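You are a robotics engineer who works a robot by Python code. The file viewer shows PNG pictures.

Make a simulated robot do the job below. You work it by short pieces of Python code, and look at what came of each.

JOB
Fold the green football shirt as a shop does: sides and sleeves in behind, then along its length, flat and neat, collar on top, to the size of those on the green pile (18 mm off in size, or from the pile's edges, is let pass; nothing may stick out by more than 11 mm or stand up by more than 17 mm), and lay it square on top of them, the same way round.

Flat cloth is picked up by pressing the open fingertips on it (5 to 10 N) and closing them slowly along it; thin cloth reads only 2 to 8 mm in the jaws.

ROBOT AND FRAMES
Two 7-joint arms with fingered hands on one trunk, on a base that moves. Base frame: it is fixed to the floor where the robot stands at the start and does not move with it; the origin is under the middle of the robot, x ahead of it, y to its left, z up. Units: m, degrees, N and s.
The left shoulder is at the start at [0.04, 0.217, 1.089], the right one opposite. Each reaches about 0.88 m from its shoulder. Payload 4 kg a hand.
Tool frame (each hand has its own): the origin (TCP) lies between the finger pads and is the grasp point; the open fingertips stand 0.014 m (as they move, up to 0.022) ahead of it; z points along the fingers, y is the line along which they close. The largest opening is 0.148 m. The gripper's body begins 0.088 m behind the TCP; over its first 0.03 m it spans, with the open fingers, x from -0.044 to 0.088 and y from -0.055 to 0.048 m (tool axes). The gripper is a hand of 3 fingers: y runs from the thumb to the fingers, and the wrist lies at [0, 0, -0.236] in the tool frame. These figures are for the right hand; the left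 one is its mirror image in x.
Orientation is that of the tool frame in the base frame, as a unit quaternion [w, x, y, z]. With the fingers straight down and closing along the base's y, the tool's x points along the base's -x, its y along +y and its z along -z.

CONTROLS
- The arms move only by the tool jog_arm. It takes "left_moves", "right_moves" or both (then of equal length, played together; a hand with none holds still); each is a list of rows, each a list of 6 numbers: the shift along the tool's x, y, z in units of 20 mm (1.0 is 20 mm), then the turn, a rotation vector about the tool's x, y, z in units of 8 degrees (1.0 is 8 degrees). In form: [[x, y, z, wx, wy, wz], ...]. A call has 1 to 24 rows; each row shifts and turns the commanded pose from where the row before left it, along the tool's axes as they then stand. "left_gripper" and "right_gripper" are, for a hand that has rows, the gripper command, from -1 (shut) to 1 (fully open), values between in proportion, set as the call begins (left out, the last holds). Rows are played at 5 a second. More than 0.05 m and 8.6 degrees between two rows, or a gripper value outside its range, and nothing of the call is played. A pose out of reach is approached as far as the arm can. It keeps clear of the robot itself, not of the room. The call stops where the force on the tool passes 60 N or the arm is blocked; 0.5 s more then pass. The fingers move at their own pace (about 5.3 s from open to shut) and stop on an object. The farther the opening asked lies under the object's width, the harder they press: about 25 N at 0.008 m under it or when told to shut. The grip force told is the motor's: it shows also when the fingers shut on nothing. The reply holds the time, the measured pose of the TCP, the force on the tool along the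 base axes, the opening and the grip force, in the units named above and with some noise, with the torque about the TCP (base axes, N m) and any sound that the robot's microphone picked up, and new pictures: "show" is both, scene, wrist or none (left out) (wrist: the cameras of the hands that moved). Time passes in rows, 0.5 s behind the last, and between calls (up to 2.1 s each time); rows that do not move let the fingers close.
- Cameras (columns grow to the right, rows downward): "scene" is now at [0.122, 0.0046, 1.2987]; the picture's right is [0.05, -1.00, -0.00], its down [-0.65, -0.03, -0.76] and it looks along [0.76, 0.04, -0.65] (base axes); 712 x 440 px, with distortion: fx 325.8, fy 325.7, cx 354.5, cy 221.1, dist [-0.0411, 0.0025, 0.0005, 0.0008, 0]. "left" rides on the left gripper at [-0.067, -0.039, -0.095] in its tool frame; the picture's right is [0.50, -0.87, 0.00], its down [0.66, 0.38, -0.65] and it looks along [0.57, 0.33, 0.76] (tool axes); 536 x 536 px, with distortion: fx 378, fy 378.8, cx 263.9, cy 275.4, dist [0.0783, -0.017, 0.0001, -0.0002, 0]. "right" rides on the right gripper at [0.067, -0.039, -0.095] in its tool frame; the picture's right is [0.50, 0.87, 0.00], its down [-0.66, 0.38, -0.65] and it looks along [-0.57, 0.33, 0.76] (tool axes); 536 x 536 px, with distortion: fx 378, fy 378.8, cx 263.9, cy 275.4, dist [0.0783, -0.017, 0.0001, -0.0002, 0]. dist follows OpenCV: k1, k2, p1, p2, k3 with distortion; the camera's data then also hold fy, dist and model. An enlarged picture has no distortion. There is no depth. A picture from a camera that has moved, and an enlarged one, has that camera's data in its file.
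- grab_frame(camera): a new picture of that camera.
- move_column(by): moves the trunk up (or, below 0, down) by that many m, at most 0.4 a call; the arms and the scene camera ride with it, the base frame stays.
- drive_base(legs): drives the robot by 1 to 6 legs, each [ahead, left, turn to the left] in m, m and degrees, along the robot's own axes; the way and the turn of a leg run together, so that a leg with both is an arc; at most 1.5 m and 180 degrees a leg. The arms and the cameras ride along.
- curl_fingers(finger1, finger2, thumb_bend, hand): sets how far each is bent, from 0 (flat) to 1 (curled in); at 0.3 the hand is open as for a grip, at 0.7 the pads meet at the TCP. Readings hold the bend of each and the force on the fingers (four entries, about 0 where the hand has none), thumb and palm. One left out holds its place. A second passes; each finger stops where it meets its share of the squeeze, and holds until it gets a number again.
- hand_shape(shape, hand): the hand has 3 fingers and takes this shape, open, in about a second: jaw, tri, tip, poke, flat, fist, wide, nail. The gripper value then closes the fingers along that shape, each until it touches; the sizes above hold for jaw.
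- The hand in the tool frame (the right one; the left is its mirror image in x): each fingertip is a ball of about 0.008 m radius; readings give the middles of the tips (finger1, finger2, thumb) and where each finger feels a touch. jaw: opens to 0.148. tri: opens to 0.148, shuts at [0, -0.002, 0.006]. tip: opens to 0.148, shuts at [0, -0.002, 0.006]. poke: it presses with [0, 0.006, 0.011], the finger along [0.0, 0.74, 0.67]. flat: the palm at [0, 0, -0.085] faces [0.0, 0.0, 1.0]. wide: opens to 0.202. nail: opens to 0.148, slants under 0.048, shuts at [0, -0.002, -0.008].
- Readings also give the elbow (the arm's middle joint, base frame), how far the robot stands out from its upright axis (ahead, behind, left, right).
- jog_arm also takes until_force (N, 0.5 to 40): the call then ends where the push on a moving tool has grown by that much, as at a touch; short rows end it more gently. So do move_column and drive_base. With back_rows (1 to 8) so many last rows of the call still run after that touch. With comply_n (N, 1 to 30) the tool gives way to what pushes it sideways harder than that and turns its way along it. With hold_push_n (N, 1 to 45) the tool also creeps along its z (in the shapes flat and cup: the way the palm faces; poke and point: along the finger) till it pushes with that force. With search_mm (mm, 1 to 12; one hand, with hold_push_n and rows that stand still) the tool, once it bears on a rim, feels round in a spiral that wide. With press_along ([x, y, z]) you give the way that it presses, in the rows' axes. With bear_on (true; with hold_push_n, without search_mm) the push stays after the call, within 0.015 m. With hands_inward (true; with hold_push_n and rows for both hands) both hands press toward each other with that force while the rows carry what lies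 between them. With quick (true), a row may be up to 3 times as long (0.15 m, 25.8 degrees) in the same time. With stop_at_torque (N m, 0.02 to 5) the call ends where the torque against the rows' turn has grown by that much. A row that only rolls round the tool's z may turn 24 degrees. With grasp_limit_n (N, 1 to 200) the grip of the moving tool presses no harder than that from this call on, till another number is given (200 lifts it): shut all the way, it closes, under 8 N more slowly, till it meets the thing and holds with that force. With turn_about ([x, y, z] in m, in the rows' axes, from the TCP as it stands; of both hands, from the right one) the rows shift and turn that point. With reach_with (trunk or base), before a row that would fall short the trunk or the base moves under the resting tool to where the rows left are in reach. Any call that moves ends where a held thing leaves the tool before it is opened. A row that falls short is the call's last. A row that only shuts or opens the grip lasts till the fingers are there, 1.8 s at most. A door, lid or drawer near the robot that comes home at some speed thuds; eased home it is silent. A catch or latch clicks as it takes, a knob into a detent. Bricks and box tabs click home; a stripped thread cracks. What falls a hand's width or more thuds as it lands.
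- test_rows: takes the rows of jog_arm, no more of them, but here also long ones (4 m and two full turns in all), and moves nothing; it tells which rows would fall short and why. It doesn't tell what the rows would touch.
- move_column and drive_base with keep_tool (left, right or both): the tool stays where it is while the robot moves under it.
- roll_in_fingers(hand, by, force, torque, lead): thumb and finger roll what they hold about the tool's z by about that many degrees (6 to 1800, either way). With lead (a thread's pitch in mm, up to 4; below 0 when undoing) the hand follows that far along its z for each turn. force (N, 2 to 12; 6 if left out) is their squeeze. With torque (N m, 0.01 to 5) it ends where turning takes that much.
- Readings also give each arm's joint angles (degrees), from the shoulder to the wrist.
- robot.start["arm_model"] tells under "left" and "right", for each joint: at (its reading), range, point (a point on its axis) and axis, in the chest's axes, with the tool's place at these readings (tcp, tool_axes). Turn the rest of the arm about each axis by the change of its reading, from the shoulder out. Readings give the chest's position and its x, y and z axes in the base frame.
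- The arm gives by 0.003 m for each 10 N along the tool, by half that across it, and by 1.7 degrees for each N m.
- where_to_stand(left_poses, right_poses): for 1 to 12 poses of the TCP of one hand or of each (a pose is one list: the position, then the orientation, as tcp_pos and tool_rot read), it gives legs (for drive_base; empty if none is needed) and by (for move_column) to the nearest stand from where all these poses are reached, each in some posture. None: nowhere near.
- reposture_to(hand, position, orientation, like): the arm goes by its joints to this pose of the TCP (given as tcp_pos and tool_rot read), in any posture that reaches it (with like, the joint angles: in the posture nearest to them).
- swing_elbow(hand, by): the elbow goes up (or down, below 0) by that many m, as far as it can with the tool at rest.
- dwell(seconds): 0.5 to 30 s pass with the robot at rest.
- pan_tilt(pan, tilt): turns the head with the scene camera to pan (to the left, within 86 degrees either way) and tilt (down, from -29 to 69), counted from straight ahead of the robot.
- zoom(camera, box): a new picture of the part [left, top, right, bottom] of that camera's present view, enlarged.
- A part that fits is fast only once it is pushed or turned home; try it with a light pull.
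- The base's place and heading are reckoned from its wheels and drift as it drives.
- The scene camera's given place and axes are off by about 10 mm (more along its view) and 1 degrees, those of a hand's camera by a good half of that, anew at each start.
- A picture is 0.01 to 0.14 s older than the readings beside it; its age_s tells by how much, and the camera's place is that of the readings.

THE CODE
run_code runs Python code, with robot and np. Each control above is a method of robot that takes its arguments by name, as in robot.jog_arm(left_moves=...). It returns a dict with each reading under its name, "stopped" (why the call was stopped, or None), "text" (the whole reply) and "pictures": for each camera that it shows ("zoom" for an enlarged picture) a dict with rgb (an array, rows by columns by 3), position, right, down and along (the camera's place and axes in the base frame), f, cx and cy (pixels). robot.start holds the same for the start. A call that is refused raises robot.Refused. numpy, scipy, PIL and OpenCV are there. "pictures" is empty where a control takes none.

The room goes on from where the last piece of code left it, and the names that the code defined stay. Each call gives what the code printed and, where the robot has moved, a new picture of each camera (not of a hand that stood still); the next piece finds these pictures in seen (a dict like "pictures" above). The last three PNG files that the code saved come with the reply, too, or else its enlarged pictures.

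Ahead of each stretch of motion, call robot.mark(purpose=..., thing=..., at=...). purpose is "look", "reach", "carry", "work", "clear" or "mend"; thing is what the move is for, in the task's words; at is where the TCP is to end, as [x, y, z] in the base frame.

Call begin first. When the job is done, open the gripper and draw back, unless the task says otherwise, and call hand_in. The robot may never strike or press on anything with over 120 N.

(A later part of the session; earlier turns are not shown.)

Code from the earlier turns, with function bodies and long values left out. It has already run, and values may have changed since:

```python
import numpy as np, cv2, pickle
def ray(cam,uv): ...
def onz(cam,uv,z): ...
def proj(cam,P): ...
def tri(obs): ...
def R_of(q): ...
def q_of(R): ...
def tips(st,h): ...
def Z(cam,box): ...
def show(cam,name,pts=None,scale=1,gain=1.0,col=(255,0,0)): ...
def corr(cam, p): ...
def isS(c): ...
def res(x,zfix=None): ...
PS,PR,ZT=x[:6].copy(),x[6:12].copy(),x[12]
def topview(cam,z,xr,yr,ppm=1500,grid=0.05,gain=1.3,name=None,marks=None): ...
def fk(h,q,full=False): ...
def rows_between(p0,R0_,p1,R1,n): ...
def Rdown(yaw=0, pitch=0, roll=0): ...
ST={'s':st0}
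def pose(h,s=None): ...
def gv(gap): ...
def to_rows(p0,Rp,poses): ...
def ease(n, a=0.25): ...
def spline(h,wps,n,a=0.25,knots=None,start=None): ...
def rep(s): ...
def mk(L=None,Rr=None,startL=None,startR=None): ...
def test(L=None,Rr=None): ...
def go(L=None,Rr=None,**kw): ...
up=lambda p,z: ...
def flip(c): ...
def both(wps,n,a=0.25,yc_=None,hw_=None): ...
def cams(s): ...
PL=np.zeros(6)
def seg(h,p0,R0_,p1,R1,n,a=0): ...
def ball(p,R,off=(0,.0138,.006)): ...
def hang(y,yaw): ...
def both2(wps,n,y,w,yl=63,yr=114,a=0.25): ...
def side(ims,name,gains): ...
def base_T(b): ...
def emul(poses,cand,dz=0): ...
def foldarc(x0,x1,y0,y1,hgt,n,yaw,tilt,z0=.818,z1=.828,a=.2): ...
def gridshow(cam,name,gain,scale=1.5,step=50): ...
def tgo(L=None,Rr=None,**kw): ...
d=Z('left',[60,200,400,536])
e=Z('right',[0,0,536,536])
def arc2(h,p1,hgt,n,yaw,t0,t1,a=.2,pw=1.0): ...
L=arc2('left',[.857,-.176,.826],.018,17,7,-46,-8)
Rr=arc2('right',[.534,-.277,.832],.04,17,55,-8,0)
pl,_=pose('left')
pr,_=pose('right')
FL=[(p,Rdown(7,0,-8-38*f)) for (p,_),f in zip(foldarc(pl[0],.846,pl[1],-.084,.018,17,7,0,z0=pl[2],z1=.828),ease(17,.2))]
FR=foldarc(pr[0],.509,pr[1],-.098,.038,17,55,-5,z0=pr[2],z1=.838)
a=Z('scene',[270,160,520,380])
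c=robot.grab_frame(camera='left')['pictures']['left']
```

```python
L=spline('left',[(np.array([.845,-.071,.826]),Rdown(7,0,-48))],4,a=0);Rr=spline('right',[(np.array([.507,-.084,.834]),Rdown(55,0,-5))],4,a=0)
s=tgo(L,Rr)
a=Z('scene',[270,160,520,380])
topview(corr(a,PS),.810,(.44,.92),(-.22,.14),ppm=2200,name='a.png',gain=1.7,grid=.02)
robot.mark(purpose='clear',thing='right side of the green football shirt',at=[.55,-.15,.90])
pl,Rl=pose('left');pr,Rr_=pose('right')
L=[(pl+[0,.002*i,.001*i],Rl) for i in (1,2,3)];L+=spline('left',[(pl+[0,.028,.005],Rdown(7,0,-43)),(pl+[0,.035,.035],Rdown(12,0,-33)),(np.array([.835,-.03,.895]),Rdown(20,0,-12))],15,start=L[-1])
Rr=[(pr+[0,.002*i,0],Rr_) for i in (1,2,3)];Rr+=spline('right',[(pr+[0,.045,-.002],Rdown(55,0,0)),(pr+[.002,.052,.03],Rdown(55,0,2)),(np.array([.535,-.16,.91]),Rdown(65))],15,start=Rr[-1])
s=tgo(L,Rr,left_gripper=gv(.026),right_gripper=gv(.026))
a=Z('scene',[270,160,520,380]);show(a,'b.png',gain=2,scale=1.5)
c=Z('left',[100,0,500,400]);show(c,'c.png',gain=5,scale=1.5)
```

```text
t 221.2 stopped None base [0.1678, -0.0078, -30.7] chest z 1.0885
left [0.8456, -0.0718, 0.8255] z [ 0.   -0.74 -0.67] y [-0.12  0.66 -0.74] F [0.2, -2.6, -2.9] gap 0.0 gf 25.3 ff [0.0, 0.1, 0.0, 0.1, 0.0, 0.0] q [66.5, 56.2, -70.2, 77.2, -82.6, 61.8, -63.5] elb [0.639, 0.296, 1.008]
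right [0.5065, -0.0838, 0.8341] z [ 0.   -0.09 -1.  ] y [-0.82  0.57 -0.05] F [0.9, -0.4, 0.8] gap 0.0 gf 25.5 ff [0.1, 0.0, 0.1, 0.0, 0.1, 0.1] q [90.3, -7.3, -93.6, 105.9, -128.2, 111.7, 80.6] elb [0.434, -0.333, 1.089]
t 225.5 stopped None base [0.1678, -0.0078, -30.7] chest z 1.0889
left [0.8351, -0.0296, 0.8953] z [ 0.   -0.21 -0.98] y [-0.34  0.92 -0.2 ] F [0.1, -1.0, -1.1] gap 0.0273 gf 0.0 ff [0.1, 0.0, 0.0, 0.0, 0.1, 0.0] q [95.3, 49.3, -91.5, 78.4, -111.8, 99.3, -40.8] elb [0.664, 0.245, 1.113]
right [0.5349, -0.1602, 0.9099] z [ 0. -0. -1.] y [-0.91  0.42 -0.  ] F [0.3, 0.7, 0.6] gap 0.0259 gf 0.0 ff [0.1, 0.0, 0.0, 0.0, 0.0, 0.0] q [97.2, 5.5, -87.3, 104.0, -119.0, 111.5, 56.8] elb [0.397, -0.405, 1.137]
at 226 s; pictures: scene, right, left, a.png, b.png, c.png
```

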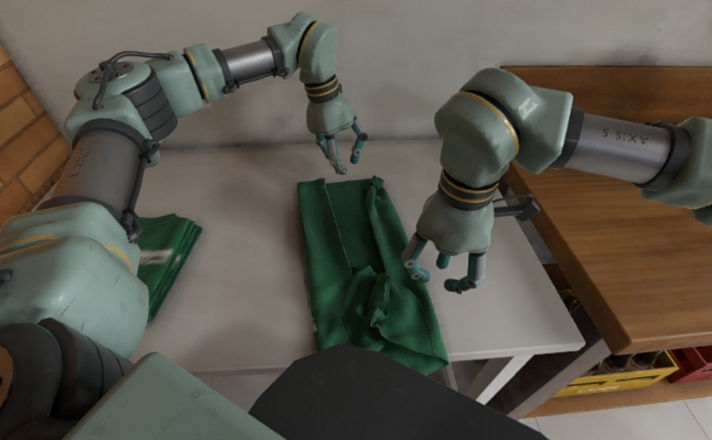

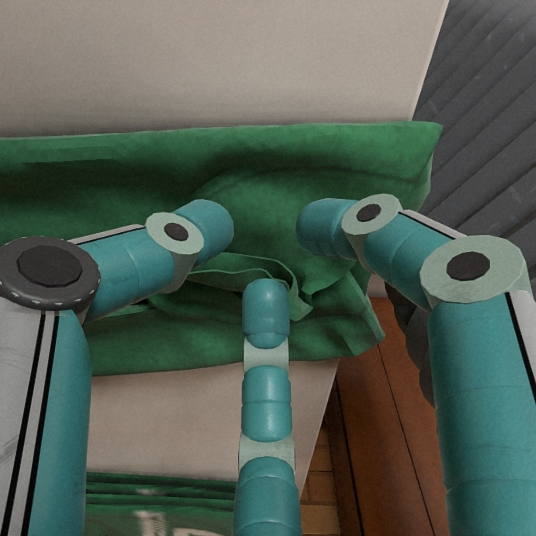

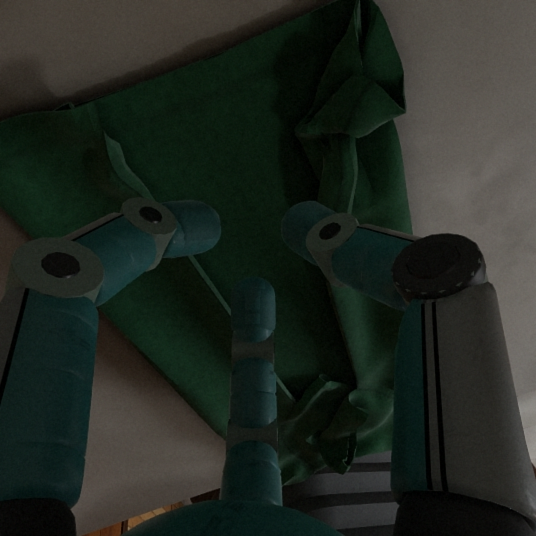

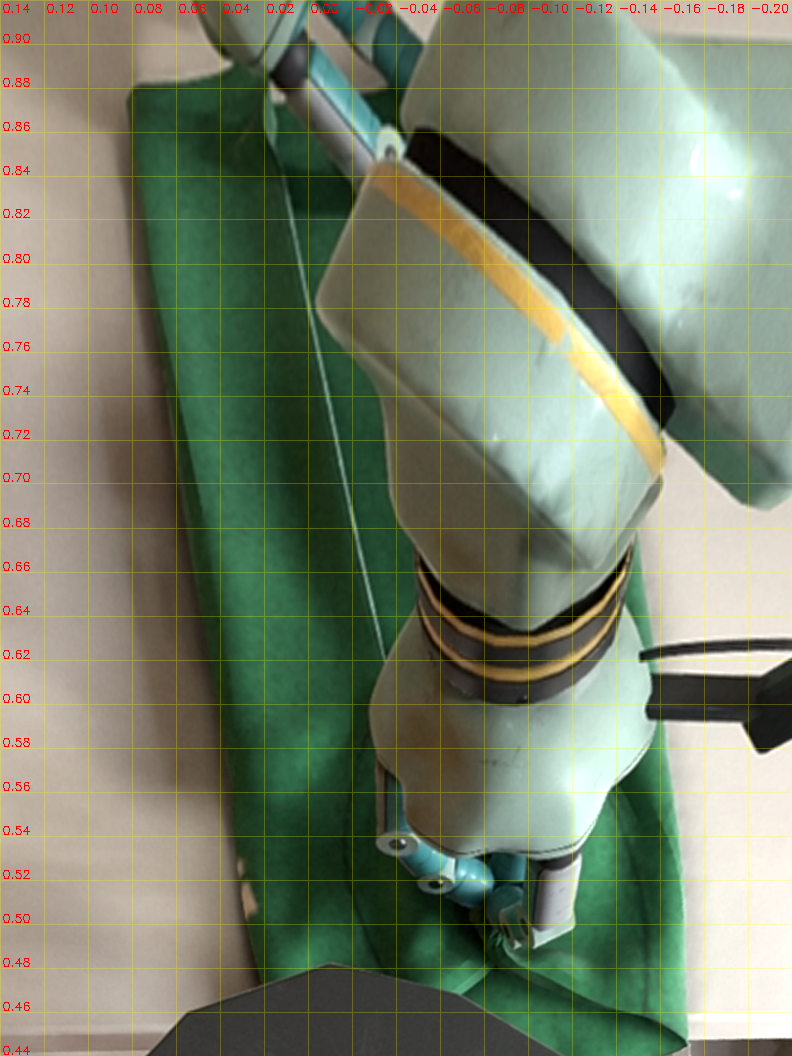

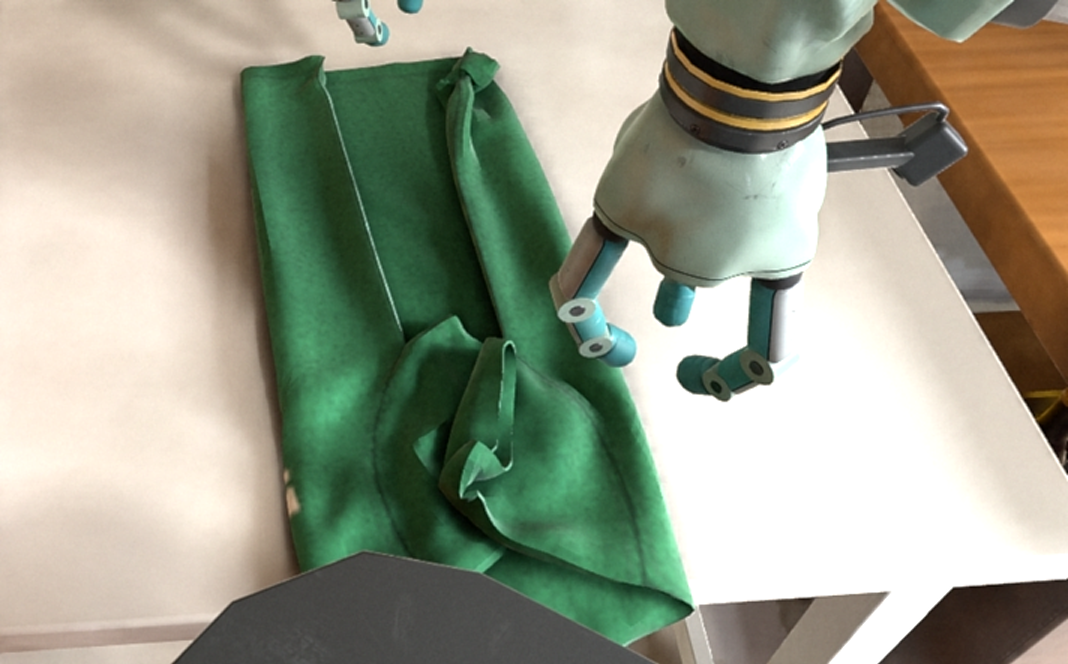

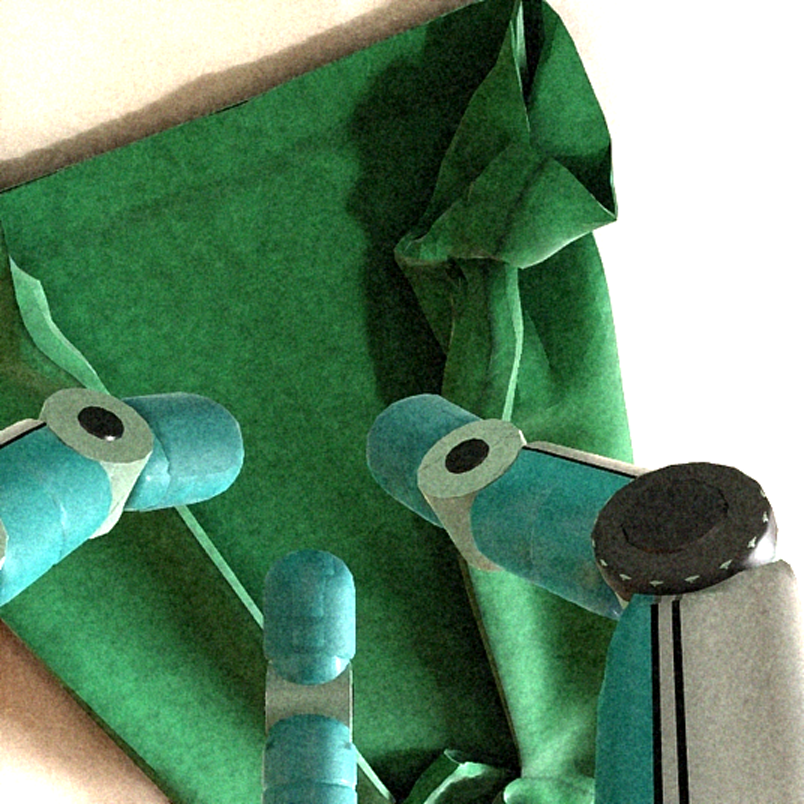

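```python
a=Z('scene',[340,255,430,345]);b=Z('right',[130,215,350,365]);c=Z('scene',[345,165,415,225]);d=Z('left',[270,0,450,180])
side([a,b],'a.png',[2.1,2.2]);side([c,d],'b.png',[2.2,5.5])
e=Z('scene',[270,160,470,380]);topview(corr(e,PS),.810,(.42,.92),(-.22,.14),ppm=2200,name='c.png',gain=1.8,grid=.02);
print(a['rgb'].shape,b['rgb'].shape,c['rgb'].shape)
```

```text
(443, 712, 3) (536, 536, 3) (443, 712, 3)
at 226 s; pictures: a.png, b.png, c.png
```

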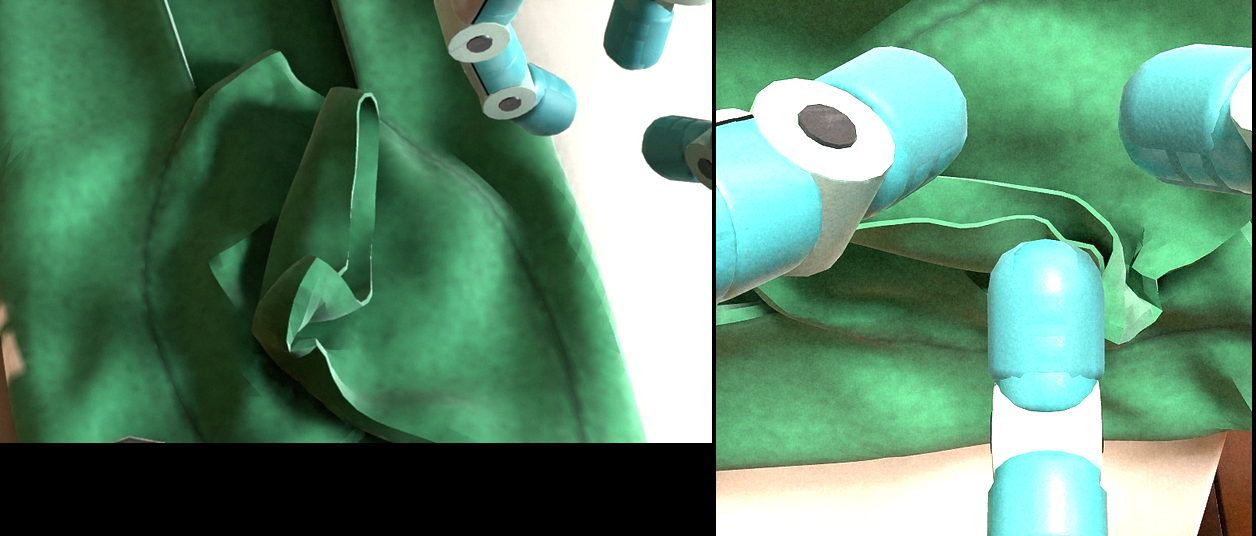

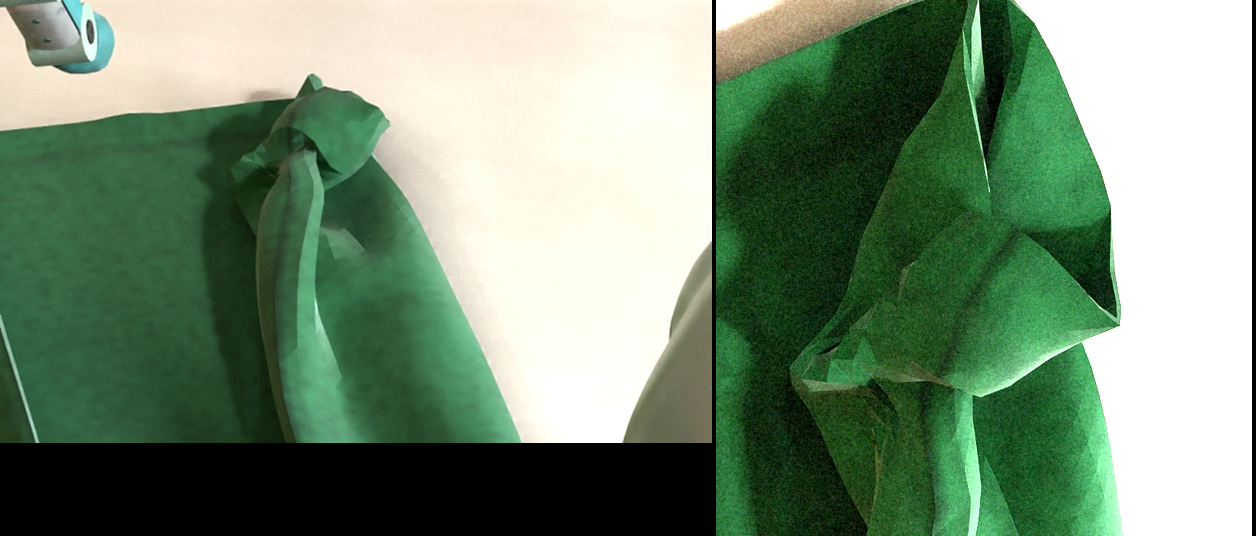

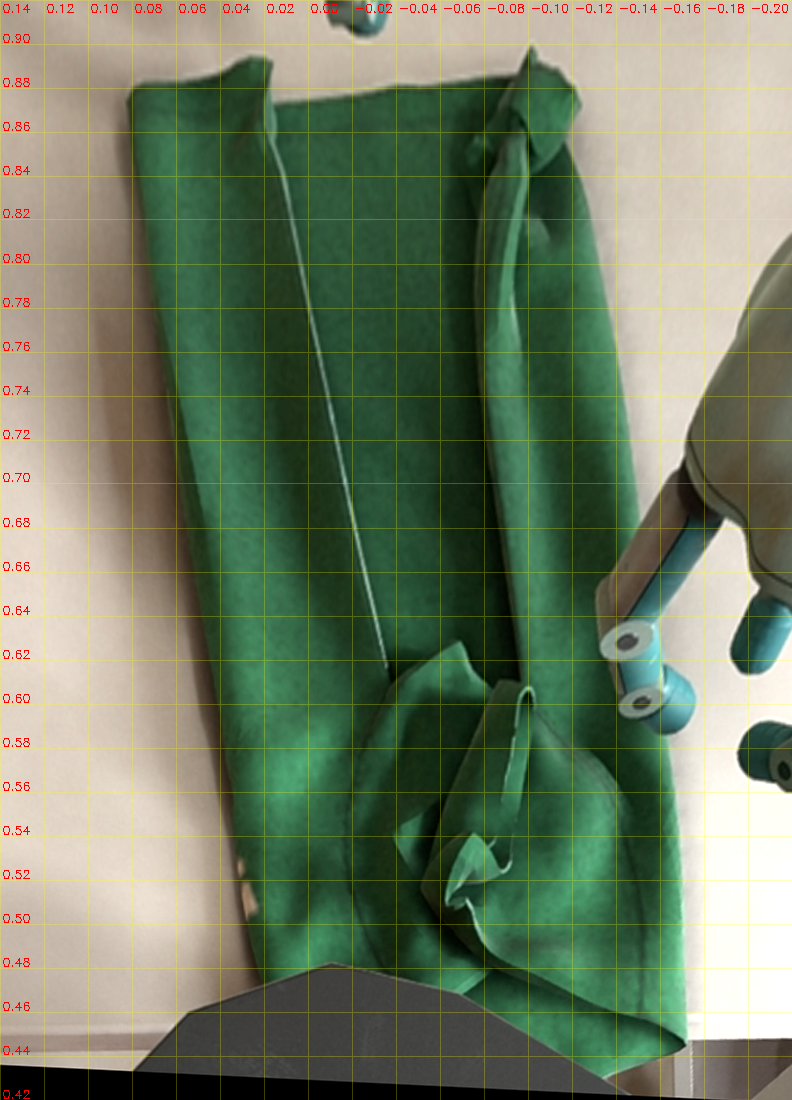

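```python
aS=corr(a,PS);bR=corr(b,PR);cS=corr(c,PS)
print('corner tip',tri([(cS,(389,123)),(d,(403,325))]))
print('pinch mark',tri([(cS,(232,168)),(d,(76,372))]))
print('seam',tri([(cS,(330,172)),(d,(264,395))]))
print('cuff tip',tri([(aS,(290,345)),(bR,(405,342))]))
print('cuff edge',tri([(aS,(368,300)),(bR,(385,222))]))
print('shoulder pt',tri([(corr(e,PS),proj(corr(e,PS),[[.445,-.172,.81]])[0]),(cams(seen)['right'],(442,126))]))
show(cams(seen)['right'],'a.png',gain=2,scale=1.6)
```

```text
corner tip (array([ 0.8444, -0.1161,  0.8288]), [array([-13.6,   7.1]), array([32.9, -9. ])])
pinch mark (array([ 0.8445, -0.0681,  0.8145]), [array([-12.8,   3.2]), array([25.4, -6.8])])
seam (array([ 0.8348, -0.0976,  0.8189]), [array([-13.1,   5.2]), array([27.1, -7.1])])
cuff tip (array([ 0.5024, -0.0594,  0.8356]), [array([ -8.9, -14.8]), array([ 15.9, -10.8])])
cuff edge (array([ 0.5154, -0.0889,  0.8267]), [array([1. , 1.4]), array([-1.7,  1.3])])
shoulder pt (array([ 0.4456, -0.1736,  0.807 ]), [array([1.2, 0.7]), array([-1.6,  1.4])])
at 226 s; pictures: a.png
```

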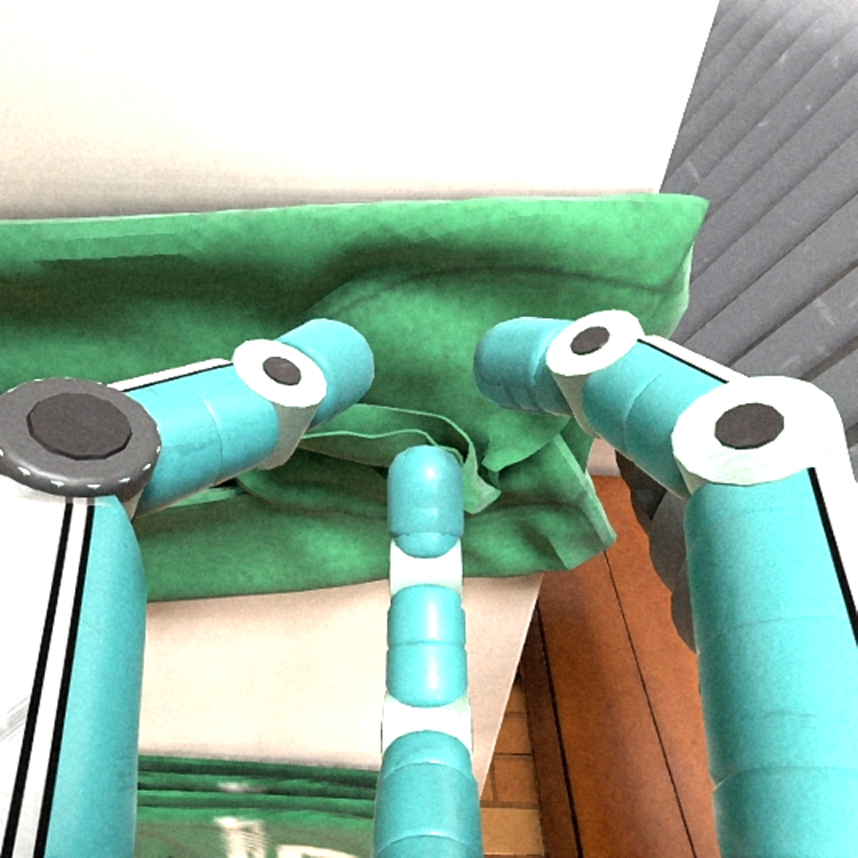

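```python
print(onz(cS,[(389,123)],.826))
robot.mark(purpose='work',thing='smooth the cuff and hem corner of the green football shirt',at=[.548,-.045,.83])
RL=Rdown(-12);RR=Rdown(100)
L=spline('left',[(np.array([.822,-.135,.875]),Rdown(-5)),(np.array([.822,-.155,.830]),RL)],10)+[(np.array([.822+.036*f,-.155+.095*f,.829-.001*f]),RL) for f in ease(14,.15)]
Rr=spline('right',[(np.array([.522,-.15,.86]),Rdown(92)),(np.array([.522,-.142,.833]),RR)],10)+[(np.array([.522+.024*f,-.142+.095*f,.833-.003*f]),RR) for f in ease(14,.15)]
s=tgo(L,Rr,left_gripper=gv(.04),right_gripper=gv(.052))
a=Z('scene',[270,160,520,380]);show(a,'a.png',gain=2,scale=1.5)
```

```text
[[ 0.8511 -0.1213  0.826 ]]
t 230.7 stopped None base [0.1678, -0.0078, -30.7] chest z 1.0884
left [0.8573, -0.0612, 0.8279] z [-0. -0. -1.] y [ 0.21  0.98 -0.  ] F [0.0, -1.0, 0.1] gap 0.0405 gf 0.0 ff [0.0, 0.0, 0.0, 0.1, 0.0, 0.1] q [93.4, 34.8, -102.4, 61.3, -112.7, 98.6, -75.7] elb [0.676, 0.153, 1.102]
right [0.546, -0.0475, 0.8305] z [-0. -0. -1.] y [-0.99 -0.17  0.  ] F [0.3, -0.1, 0.4] gap 0.0518 gf 0.1 ff [0.0, 0.0, 0.1, 0.0, 0.0, 0.0] q [91.1, -11.7, -94.9, 94.6, -121.5, 102.6, 33.6] elb [0.442, -0.306, 1.094]
at 231 s; pictures: scene, right, left, a.png
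```

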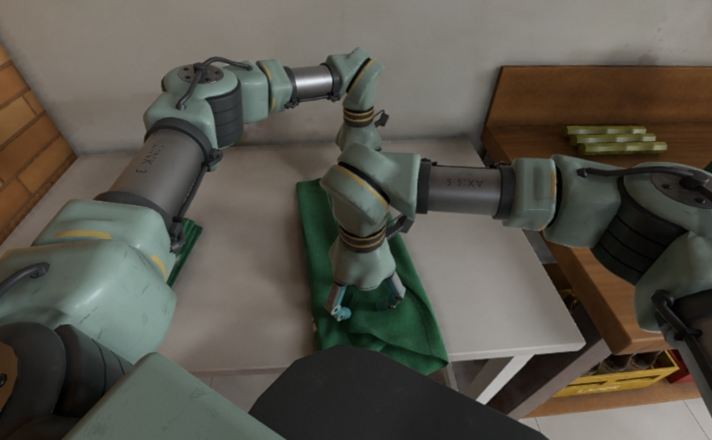

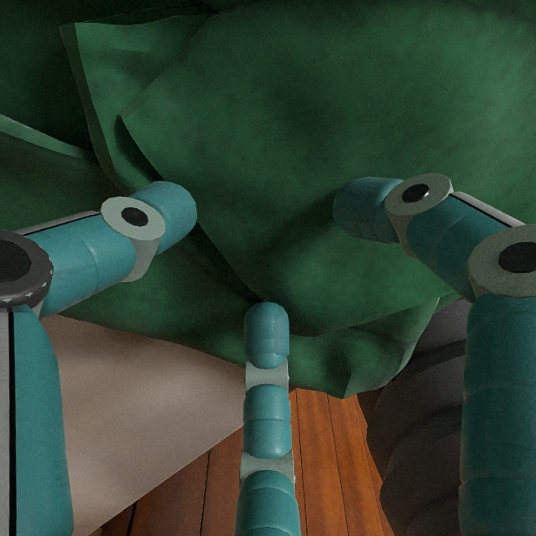

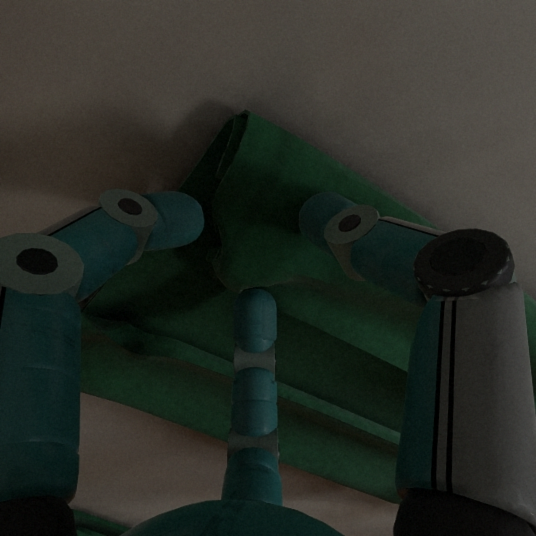

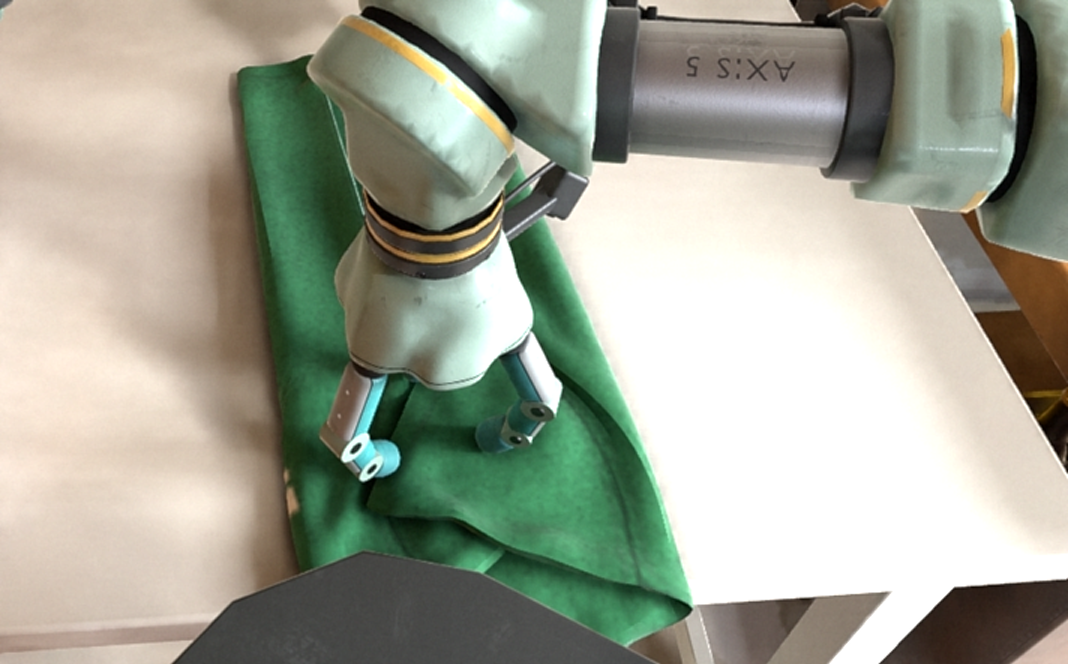

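```python
robot.mark(purpose='work',thing='smooth the left flap of the green football shirt',at=[.843,0.0,.826])
L=spline('left',[(np.array([.852,-.04,.86]),Rdown(0)),(np.array([.835,.055,.86]),Rdown(48)),(np.array([.833,.068,.831]),Rdown(66))],14)+[(np.array([.833+.010*f,.068-.068*f,.830-.005*min(1,f*2)]),Rdown(66)) for f in ease(10,.15)]
Rr=spline('right',[(np.array([.55,-.055,.865]),Rdown(100)),(np.array([.62,-.22,.895]),Rdown(98))],24)
s=tgo(L,Rr,left_gripper=gv(.056),right_gripper=gv(.03))
L=spline('left',[(np.array([.84,.003,.86]),Rdown(70)),(np.array([.77,.10,.895]),Rdown(92))],10)
s=tgo(L,None)
e=Z('scene',[270,160,470,380]);show(e,'a.png',gain=2,scale=1.5);topview(corr(e,PS),.810,(.42,.92),(-.22,.14),ppm=2200,name='c.png',gain=1.8,grid=.02);
```

```text
t 231.9 stopped stopped in row 4 (right hand): the held thing left the tool; the commanded pose is now the measured one base [0.1678, -0.0078, -30.7] chest z 1.0884
left [0.8528, -0.0422, 0.8577] z [-0. -0. -1.] y [ 0.02  1.   -0.  ] F [-0.1, -0.7, -0.5] gap 0.0564 gf 0.0 ff [0.1, 0.0, 0.0, 0.1, 0.0, 0.1] q [96.7, 38.5, -102.2, 66.3, -113.7, 101.9, -64.7] elb [0.674, 0.178, 1.119]
right [0.547, -0.0503, 0.8487] z [-0. -0. -1.] y [-0.99 -0.17  0.  ] F [0.7, -0.1, -0.3] gap 0.0254 gf 0.1 ff [0.1, 0.0, 0.1, 0.1, 0.0, 0.1] q [93.2, -11.2, -93.5, 94.8, -119.9, 103.7, 32.7] elb [0.441, -0.309, 1.107]
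!! big step left_moves 0.03504879146086352 16.9034210564593
!! big step left_moves 0.03504879146086352 16.9034210564593
Traceback (most recent call last):
  File "code78", line 7, in <module>
    s=tgo(L,None)
  File "code65", line 6, in tgo
    return go(L,Rr,**kw)
  File "code9", line 39, in go
    def go(L=None,Rr=None,**kw): return rep(robot.jog_arm(**mk(L,Rr),**kw))
                                            ~~~~~~~~~~~~~^^^^^^^^^^^^^^^^^
Refused: row 2 steps farther than a row can; nothing moved
at 232 s; pictures: scene, right, left
```

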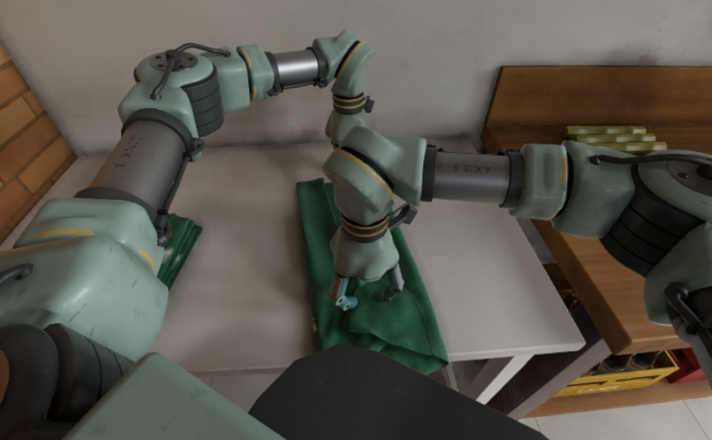

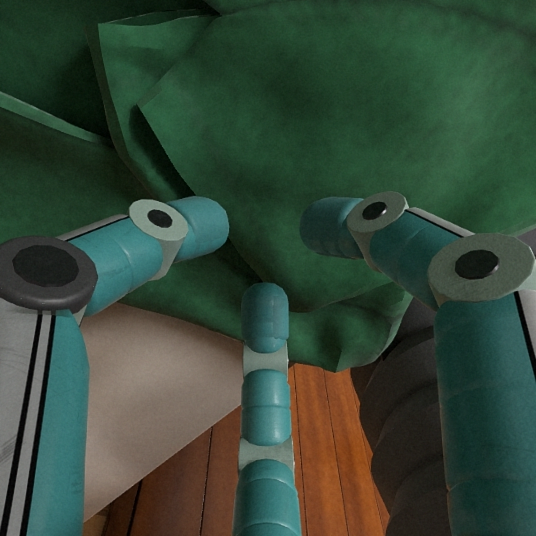

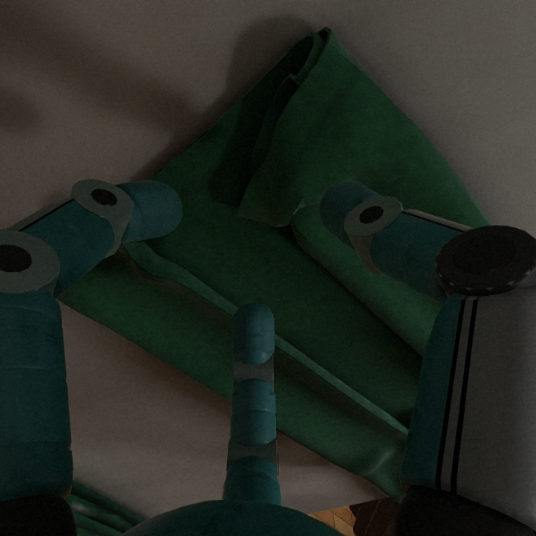

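```python
g=robot.grab_frame(camera='scene')
print(g['text'][:1500])
```

```text
taken
at 232 s; pictures: none, as the robot has not moved
```

```python
print(g.keys()); print(g['pictures'].keys())
C={}
for k in ('scene','left','right'):
    g=robot.grab_frame(camera=k)
    C.update(cams(g['pictures']))
print(C.keys())
show(C['scene'],'a.png',scale=2,gain=1.6)
show(C['left'],'b.png',scale=1.5,gain=4)
show(C['right'],'c.png',scale=1.5,gain=2)
rep(ST['s'])
print(ST['s']['text'])
```

```text
dict_keys(['stopped', 'text', 'taken', 'pictures'])
dict_keys(['scene'])
dict_keys(['scene', 'left', 'right'])
t 231.9 stopped stopped in row 4 (right hand): the held thing left the tool; the commanded pose is now the measured one base [0.1678, -0.0078, -30.7] chest z 1.0884
left [0.8528, -0.0422, 0.8577] z [-0. -0. -1.] y [ 0.02  1.   -0.  ] F [-0.1, -0.7, -0.5] gap 0.0564 gf 0.0 ff [0.1, 0.0, 0.0, 0.1, 0.0, 0.1] q [96.7, 38.5, -102.2, 66.3, -113.7, 101.9, -64.7] elb [0.674, 0.178, 1.119]
right [0.547, -0.0503, 0.8487] z [-0. -0. -1.] y [-0.99 -0.17  0.  ] F [0.7, -0.1, -0.3] gap 0.0254 gf 0.1 ff [0.1, 0.0, 0.1, 0.1, 0.0, 0.1] q [93.2, -11.2, -93.5, 94.8, -119.9, 103.7, 32.7] elb [0.441, -0.309, 1.107]
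t: 231.9
left_tcp_pos: [0.8528, -0.0422, 0.8577]
left_tool_rot: [0.0, 0.008, 1.0, -0.002]
left_wrist_force: [-0.1, -0.7, -0.5]
left_torque: [0.11, -0.04, 0.0]
left_finger_gap: 0.0564
left_gripper_force: 0.0
left_shape: jaw
left_bend: [0.55, 0.55, 0.55]
left_finger forces: [0.1, 0.0, 0.0, 0.1, 0.0, 0.1]
left_fingertips: [[-0.0311, 0.0184, 0.0059], [0.0304, 0.0184, 0.0063], [-0.0003, -0.0358, 0.006]]
left_joint angles: [96.7, 38.5, -102.2, 66.3, -113.7, 101.9, -64.7]
left_elbow: [0.674, 0.178, 1.119]
right_tcp_pos: [0.547, -0.0503, 0.8487]
right_tool_rot: [0.002, 0.765, -0.644, 0.0]
right_wrist_force: [0.7, -0.1, -0.3]
right_torque: [0.02, 0.11, 0.0]
right_finger_gap: 0.0254
right_gripper_force: 0.1
right_shape: jaw
right_bend: [0.63, 0.62, 0.63]
right_finger forces: [0.1, 0.0, 0.1, 0.1, 0.0, 0.1]
right_fingertips: [[0.0191, 0.0104, 0.0053], [-0.0198, 0.0109, 0.005], [0.0006, -0.023, 0.0062]]
right_joint angles: [93.2, -11.2, -93.5, 94.8, -119.9, 103.7, 32.7]
right_elbow: [0.441, -0.309, 1.107]
left joints allow a turn about the tool's z of: [110.0, -260.0]
right joints allow a turn about the tool's z of: [160.0, -210.0]
trunk travel left (down, up): [-0.259, 0.247]
robot x, y, heading: [0.1678, -0.0078, -30.7]
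stands out: [0.72, 0.28, 0.49, 0.28]
chest position: [0.1698, -0.0087, 1.0884]
chest axes: [[0.8588, -0.5123, -0.0049], [0.5123, 0.8588, -0.0021], [0.0053, -0.0007, 1.0]]
head pan, tilt: [27.1, 44.9]
stopped in row 4 (right hand): the held thing left the tool; the commanded pose is now the measured one
at 232 s; pictures: a.png, b.png, c.png
```

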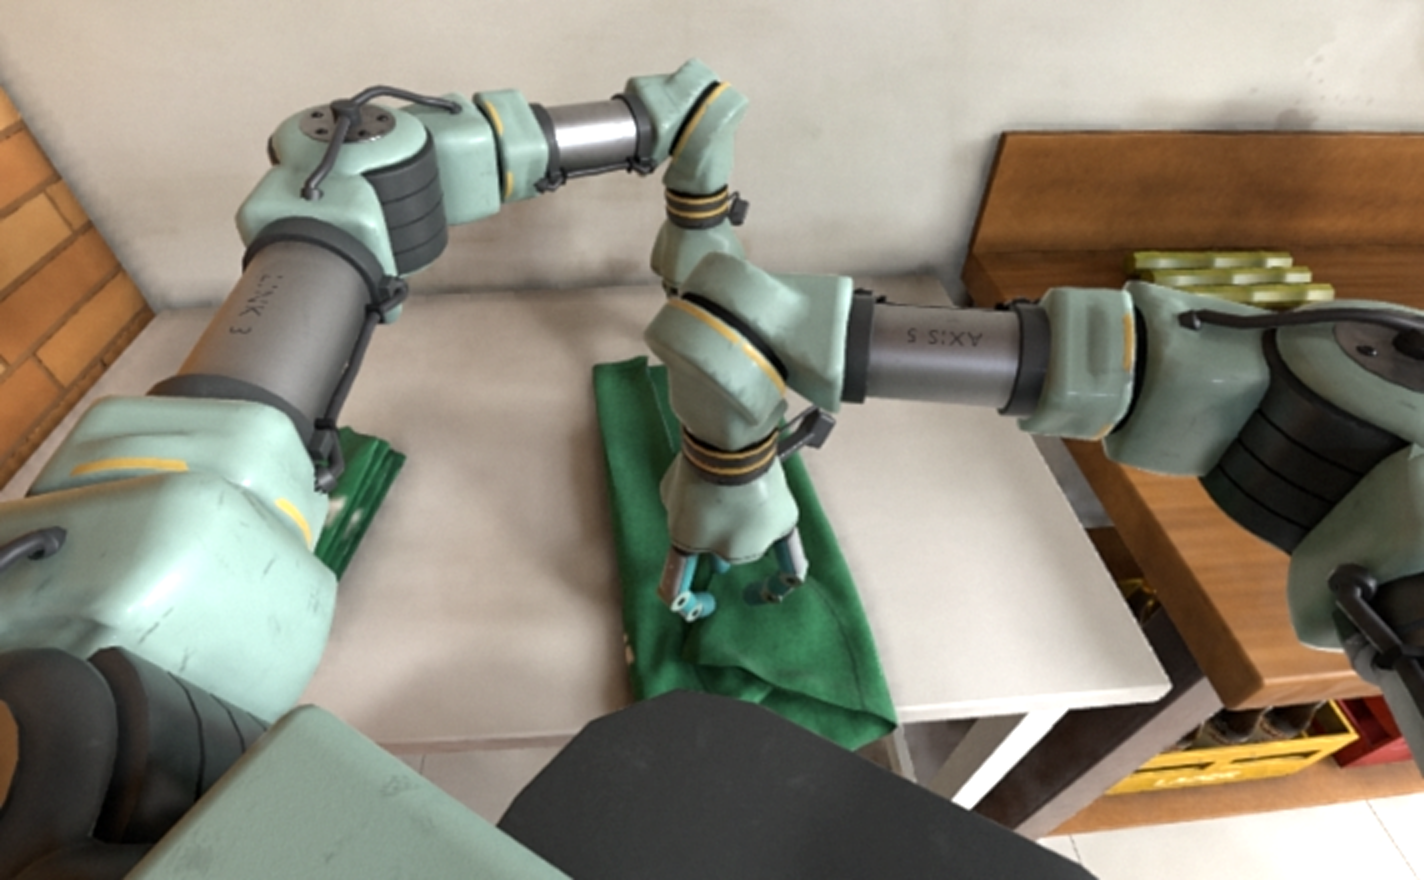

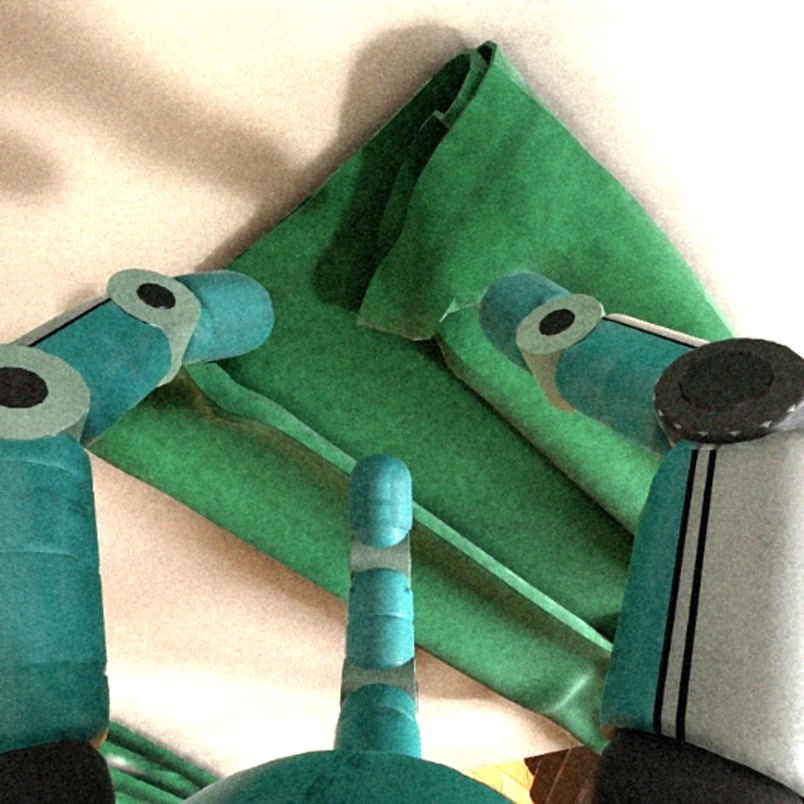

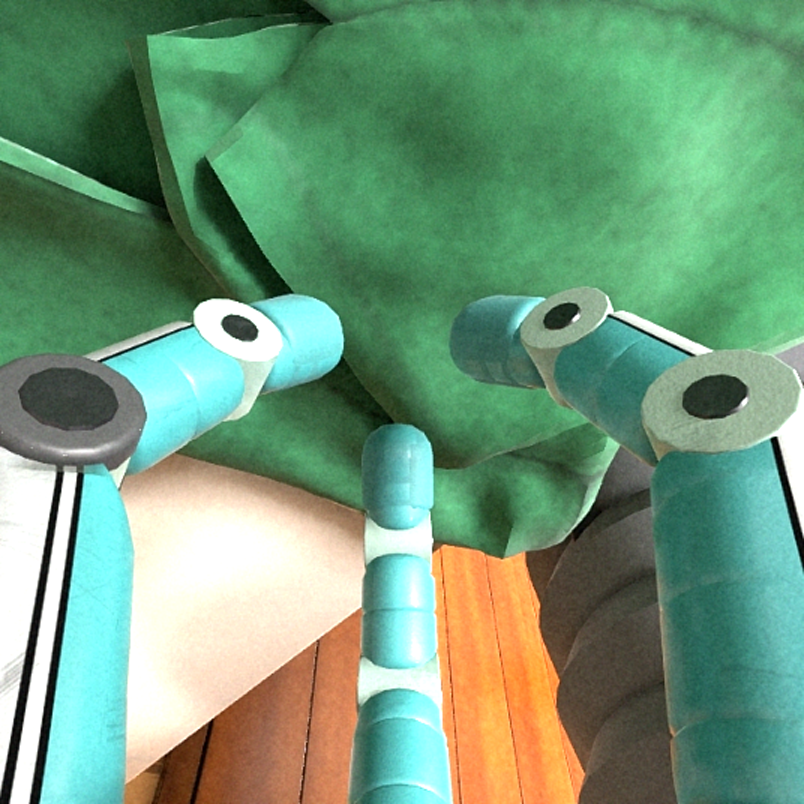

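```python
z1=corr(Z('scene',[280,160,400,280]),PS); show(z1,'a.png',gain=2.2,scale=1.5)
z2=corr(Z('left',[40,200,440,536]),PL); show(z2,'b.png',gain=5,scale=1.2)
z3=corr(Z('left',[180,10,440,270]),PL); show(z3,'c.png',gain=5,scale=1.2)
print(z1['rgb'].shape,z2['rgb'].shape)
```

```text
(443, 712, 3) (536, 536, 3)
at 232 s; pictures: a.png, b.png, c.png
```

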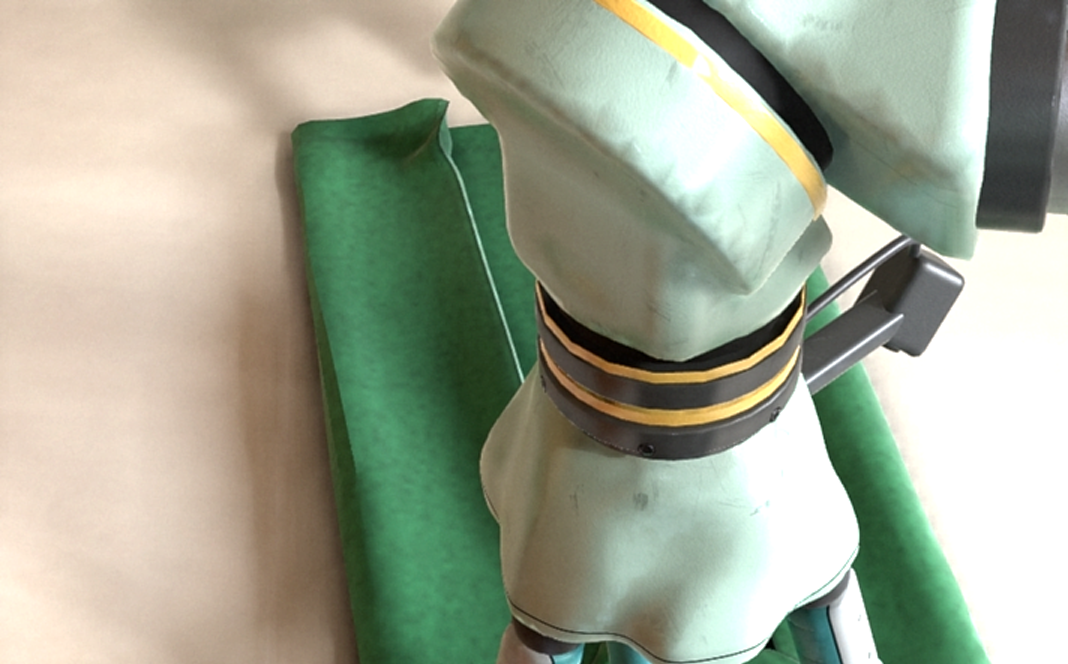

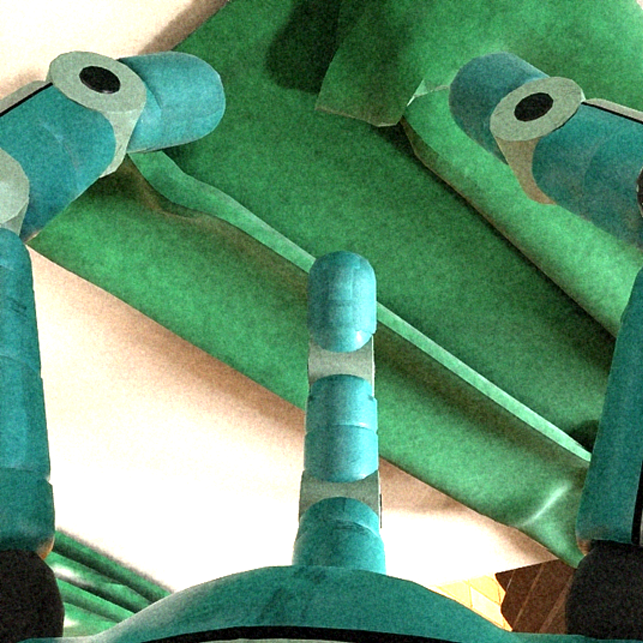

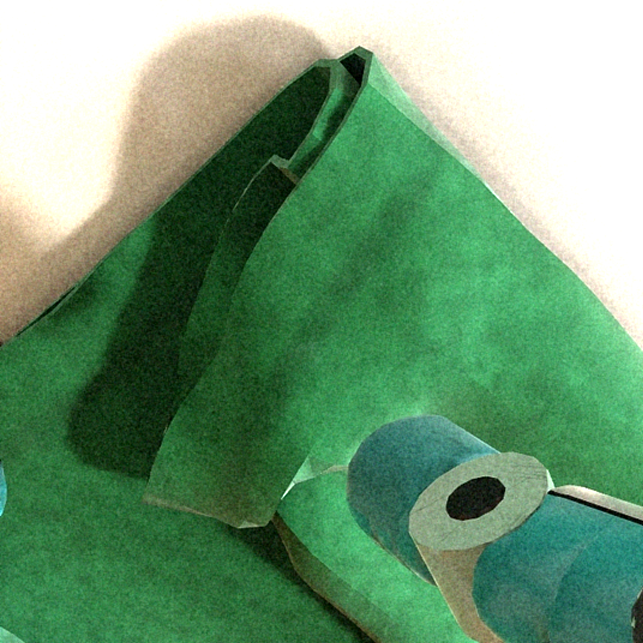

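```python
th=np.radians(8);A=np.array([np.cos(th),np.sin(th),0]);U=np.array([-np.sin(th),np.cos(th),0])
Hc=np.array([0.879,-0.015,0])
pl=np.array([0.872,0.082,0])-0.023*A-0.028*U; pr=np.array([0.887,-0.108,0])-0.023*A+0.028*U
print(pl,pr)
def rows_to(h,poses): 
    p,R=pose(h);return to_rows(p,R,poses)
def T2(Lp,Rp,cand,dz=0):
    r=robot.test_rows(left_moves=rows_to('left',emul(Lp,cand,dz)),right_moves=rows_to('right',emul(Rp,cand,dz)))
    return r['text']
for cand in [(0.195,-0.11,8),(0.19,-0.09,6),(0.19,-0.07,4)]:
    Lp=[(np.array([0.78,0.10,0.885]),Rdown(98)),(up(pl,.86),Rdown(98)),(up(pl,.814),Rdown(98))]
    Rp=[(np.array([0.64,-0.22,0.895]),Rdown(98)),(up(pr,.86),Rdown(98)),(up(pr,.814),Rdown(98))]
    print(cand,T2(Lp,Rp,cand))
```

```text
[0.8531 0.0511 0.    ] [ 0.8603 -0.0835  0.    ]
(0.195, -0.11, 8) left hand would fall short: row 2, 3 (row 2: the arm is stretched; short by 0.008 m and 0.0 degrees; no clear posture reaches the last pose from here; it does with the base 0.1 m ahead and 0.0 to the left; it does with the tool turned by [-8.0, -13.0, 0.0] degrees about the base axes; with reach_with the robot looks for a place from which the rows are in reach)
left fingertips at the last pose, as now bent (base frame): [[0.783, -0.257, 0.807], [0.751, -0.311, 0.807], [0.813, -0.312, 0.807]]
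right fingertips at the last pose, as now bent (base frame): [[0.684, -0.414, 0.809], [0.704, -0.381, 0.809], [0.723, -0.415, 0.808]]
(0.19, -0.09, 6) left hand would fall short: row 2, 3 (row 2: the arm is stretched; short by 0.007 m and 0.0 degrees; no clear posture reaches the last pose from here; it does with the base 0.1 m ahead and 0.0 to the left; it does with the tool turned by [-7.0, -13.0, 0.0] degrees about the base axes; with reach_with the robot looks for a place from which the rows are in reach)
right hand would fall short: row 3 (row 3: the arm is stretched; short by 0.012 m and 0.0 degrees; the last pose is in reach with the trunk moved by -0.05 m; with reach_with the robot looks for a place from which the rows are in reach)
left fingertips at the last pose, as now bent (base frame): [[0.783, -0.255, 0.807], [0.753, -0.309, 0.807], [0.816, -0.308, 0.807]]
right fingertips at the last pose, as now bent (base frame): [[0.69, -0.415, 0.809], [0.709, -0.381, 0.809], [0.729, -0.415, 0.808]]
(0.19, -0.07, 4) right hand would fall short: row 2, 3 (row 2: the arm is stretched; short by 0.003 m and 0.0 degrees; no clear posture reaches the last pose from here; it does with the base 0.1 m ahead and 0.0 to the left; it does with the tool turned by [-7.0, -13.0, 0.0] degrees about the base axes; with reach_with the robot looks for a place from which the rows are in reach)
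left fingertips at the last pose, as now bent (base frame): [[0.78, -0.25, 0.807], [0.752, -0.305, 0.807], [0.814, -0.302, 0.807]]
right fingertips at the last pose, as now bent (base frame): [[0.693, -0.413, 0.809], [0.71, -0.378, 0.809], [0.731, -0.411, 0.808]]
at 232 s; pictures: scene
```

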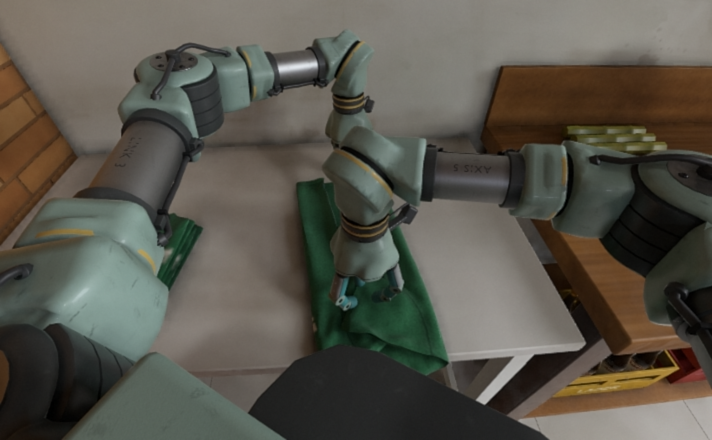

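```python
for cand in [(0.197,-0.095,6.5)]:
  for pt in (2,3,4):
    Lp=[(np.array([0.78,0.10,0.885]),Rdown(98)),(up(pl,.86),Rdown(98,pt)),(up(pl,.812),Rdown(98,pt))]
    Rp=[(np.array([0.64,-0.22,0.895]),Rdown(98)),(up(pr,.86),Rdown(98,pt)),(up(pr,.812),Rdown(98,pt))]
    print(cand,pt,T2(Lp,Rp,cand)[:230])
L=spline('left',[(np.array([0.82,0.03,0.885]),Rdown(50)),(np.array([0.79,0.11,0.89]),Rdown(98))],15)
Rr=spline('right',[(np.array([0.58,-0.12,0.885]),Rdown(99)),(np.array([0.64,-0.22,0.895]),Rdown(98))],15)
test(L,Rr)
t0,R0b=base_T(ST['s']['robot x, y, heading']);d=R0b.T@(np.array([0.197,-0.095,0])-t0);print(d)
```

```text
(0.197, -0.095, 6.5) 2 every row is in reach
left fingertips at the last pose, as now bent (base frame): [[0.778, -0.252, 0.805], [0.748, -0.306, 0.805], [0.81, -0.305, 0.807]]
right fingertips at the last pose, as now bent (base frame): [[0.684, -0.411
(0.197, -0.095, 6.5) 3 every row is in reach
left fingertips at the last pose, as now bent (base frame): [[0.779, -0.252, 0.804], [0.748, -0.306, 0.805], [0.811, -0.306, 0.807]]
right fingertips at the last pose, as now bent (base frame): [[0.684, -0.41
(0.197, -0.095, 6.5) 4 every row is in reach
left fingertips at the last pose, as now bent (base frame): [[0.779, -0.252, 0.804], [0.749, -0.306, 0.804], [0.811, -0.306, 0.808]]
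right fingertips at the last pose, as now bent (base frame): [[0.684, -0.41
every row is in reach
left fingertips at the last pose, as now bent (base frame): [[0.768, 0.138, 0.884], [0.776, 0.077, 0.884], [0.825, 0.115, 0.884]]
right fingertips at the last pose, as now bent (base frame): [[0.631, -0.241, 0.89], [0.626, -0.202, 0.89], [0.662, -0.217, 0.889]]
[ 0.0696 -0.0601  0.    ]
at 232 s; pictures: scene
```

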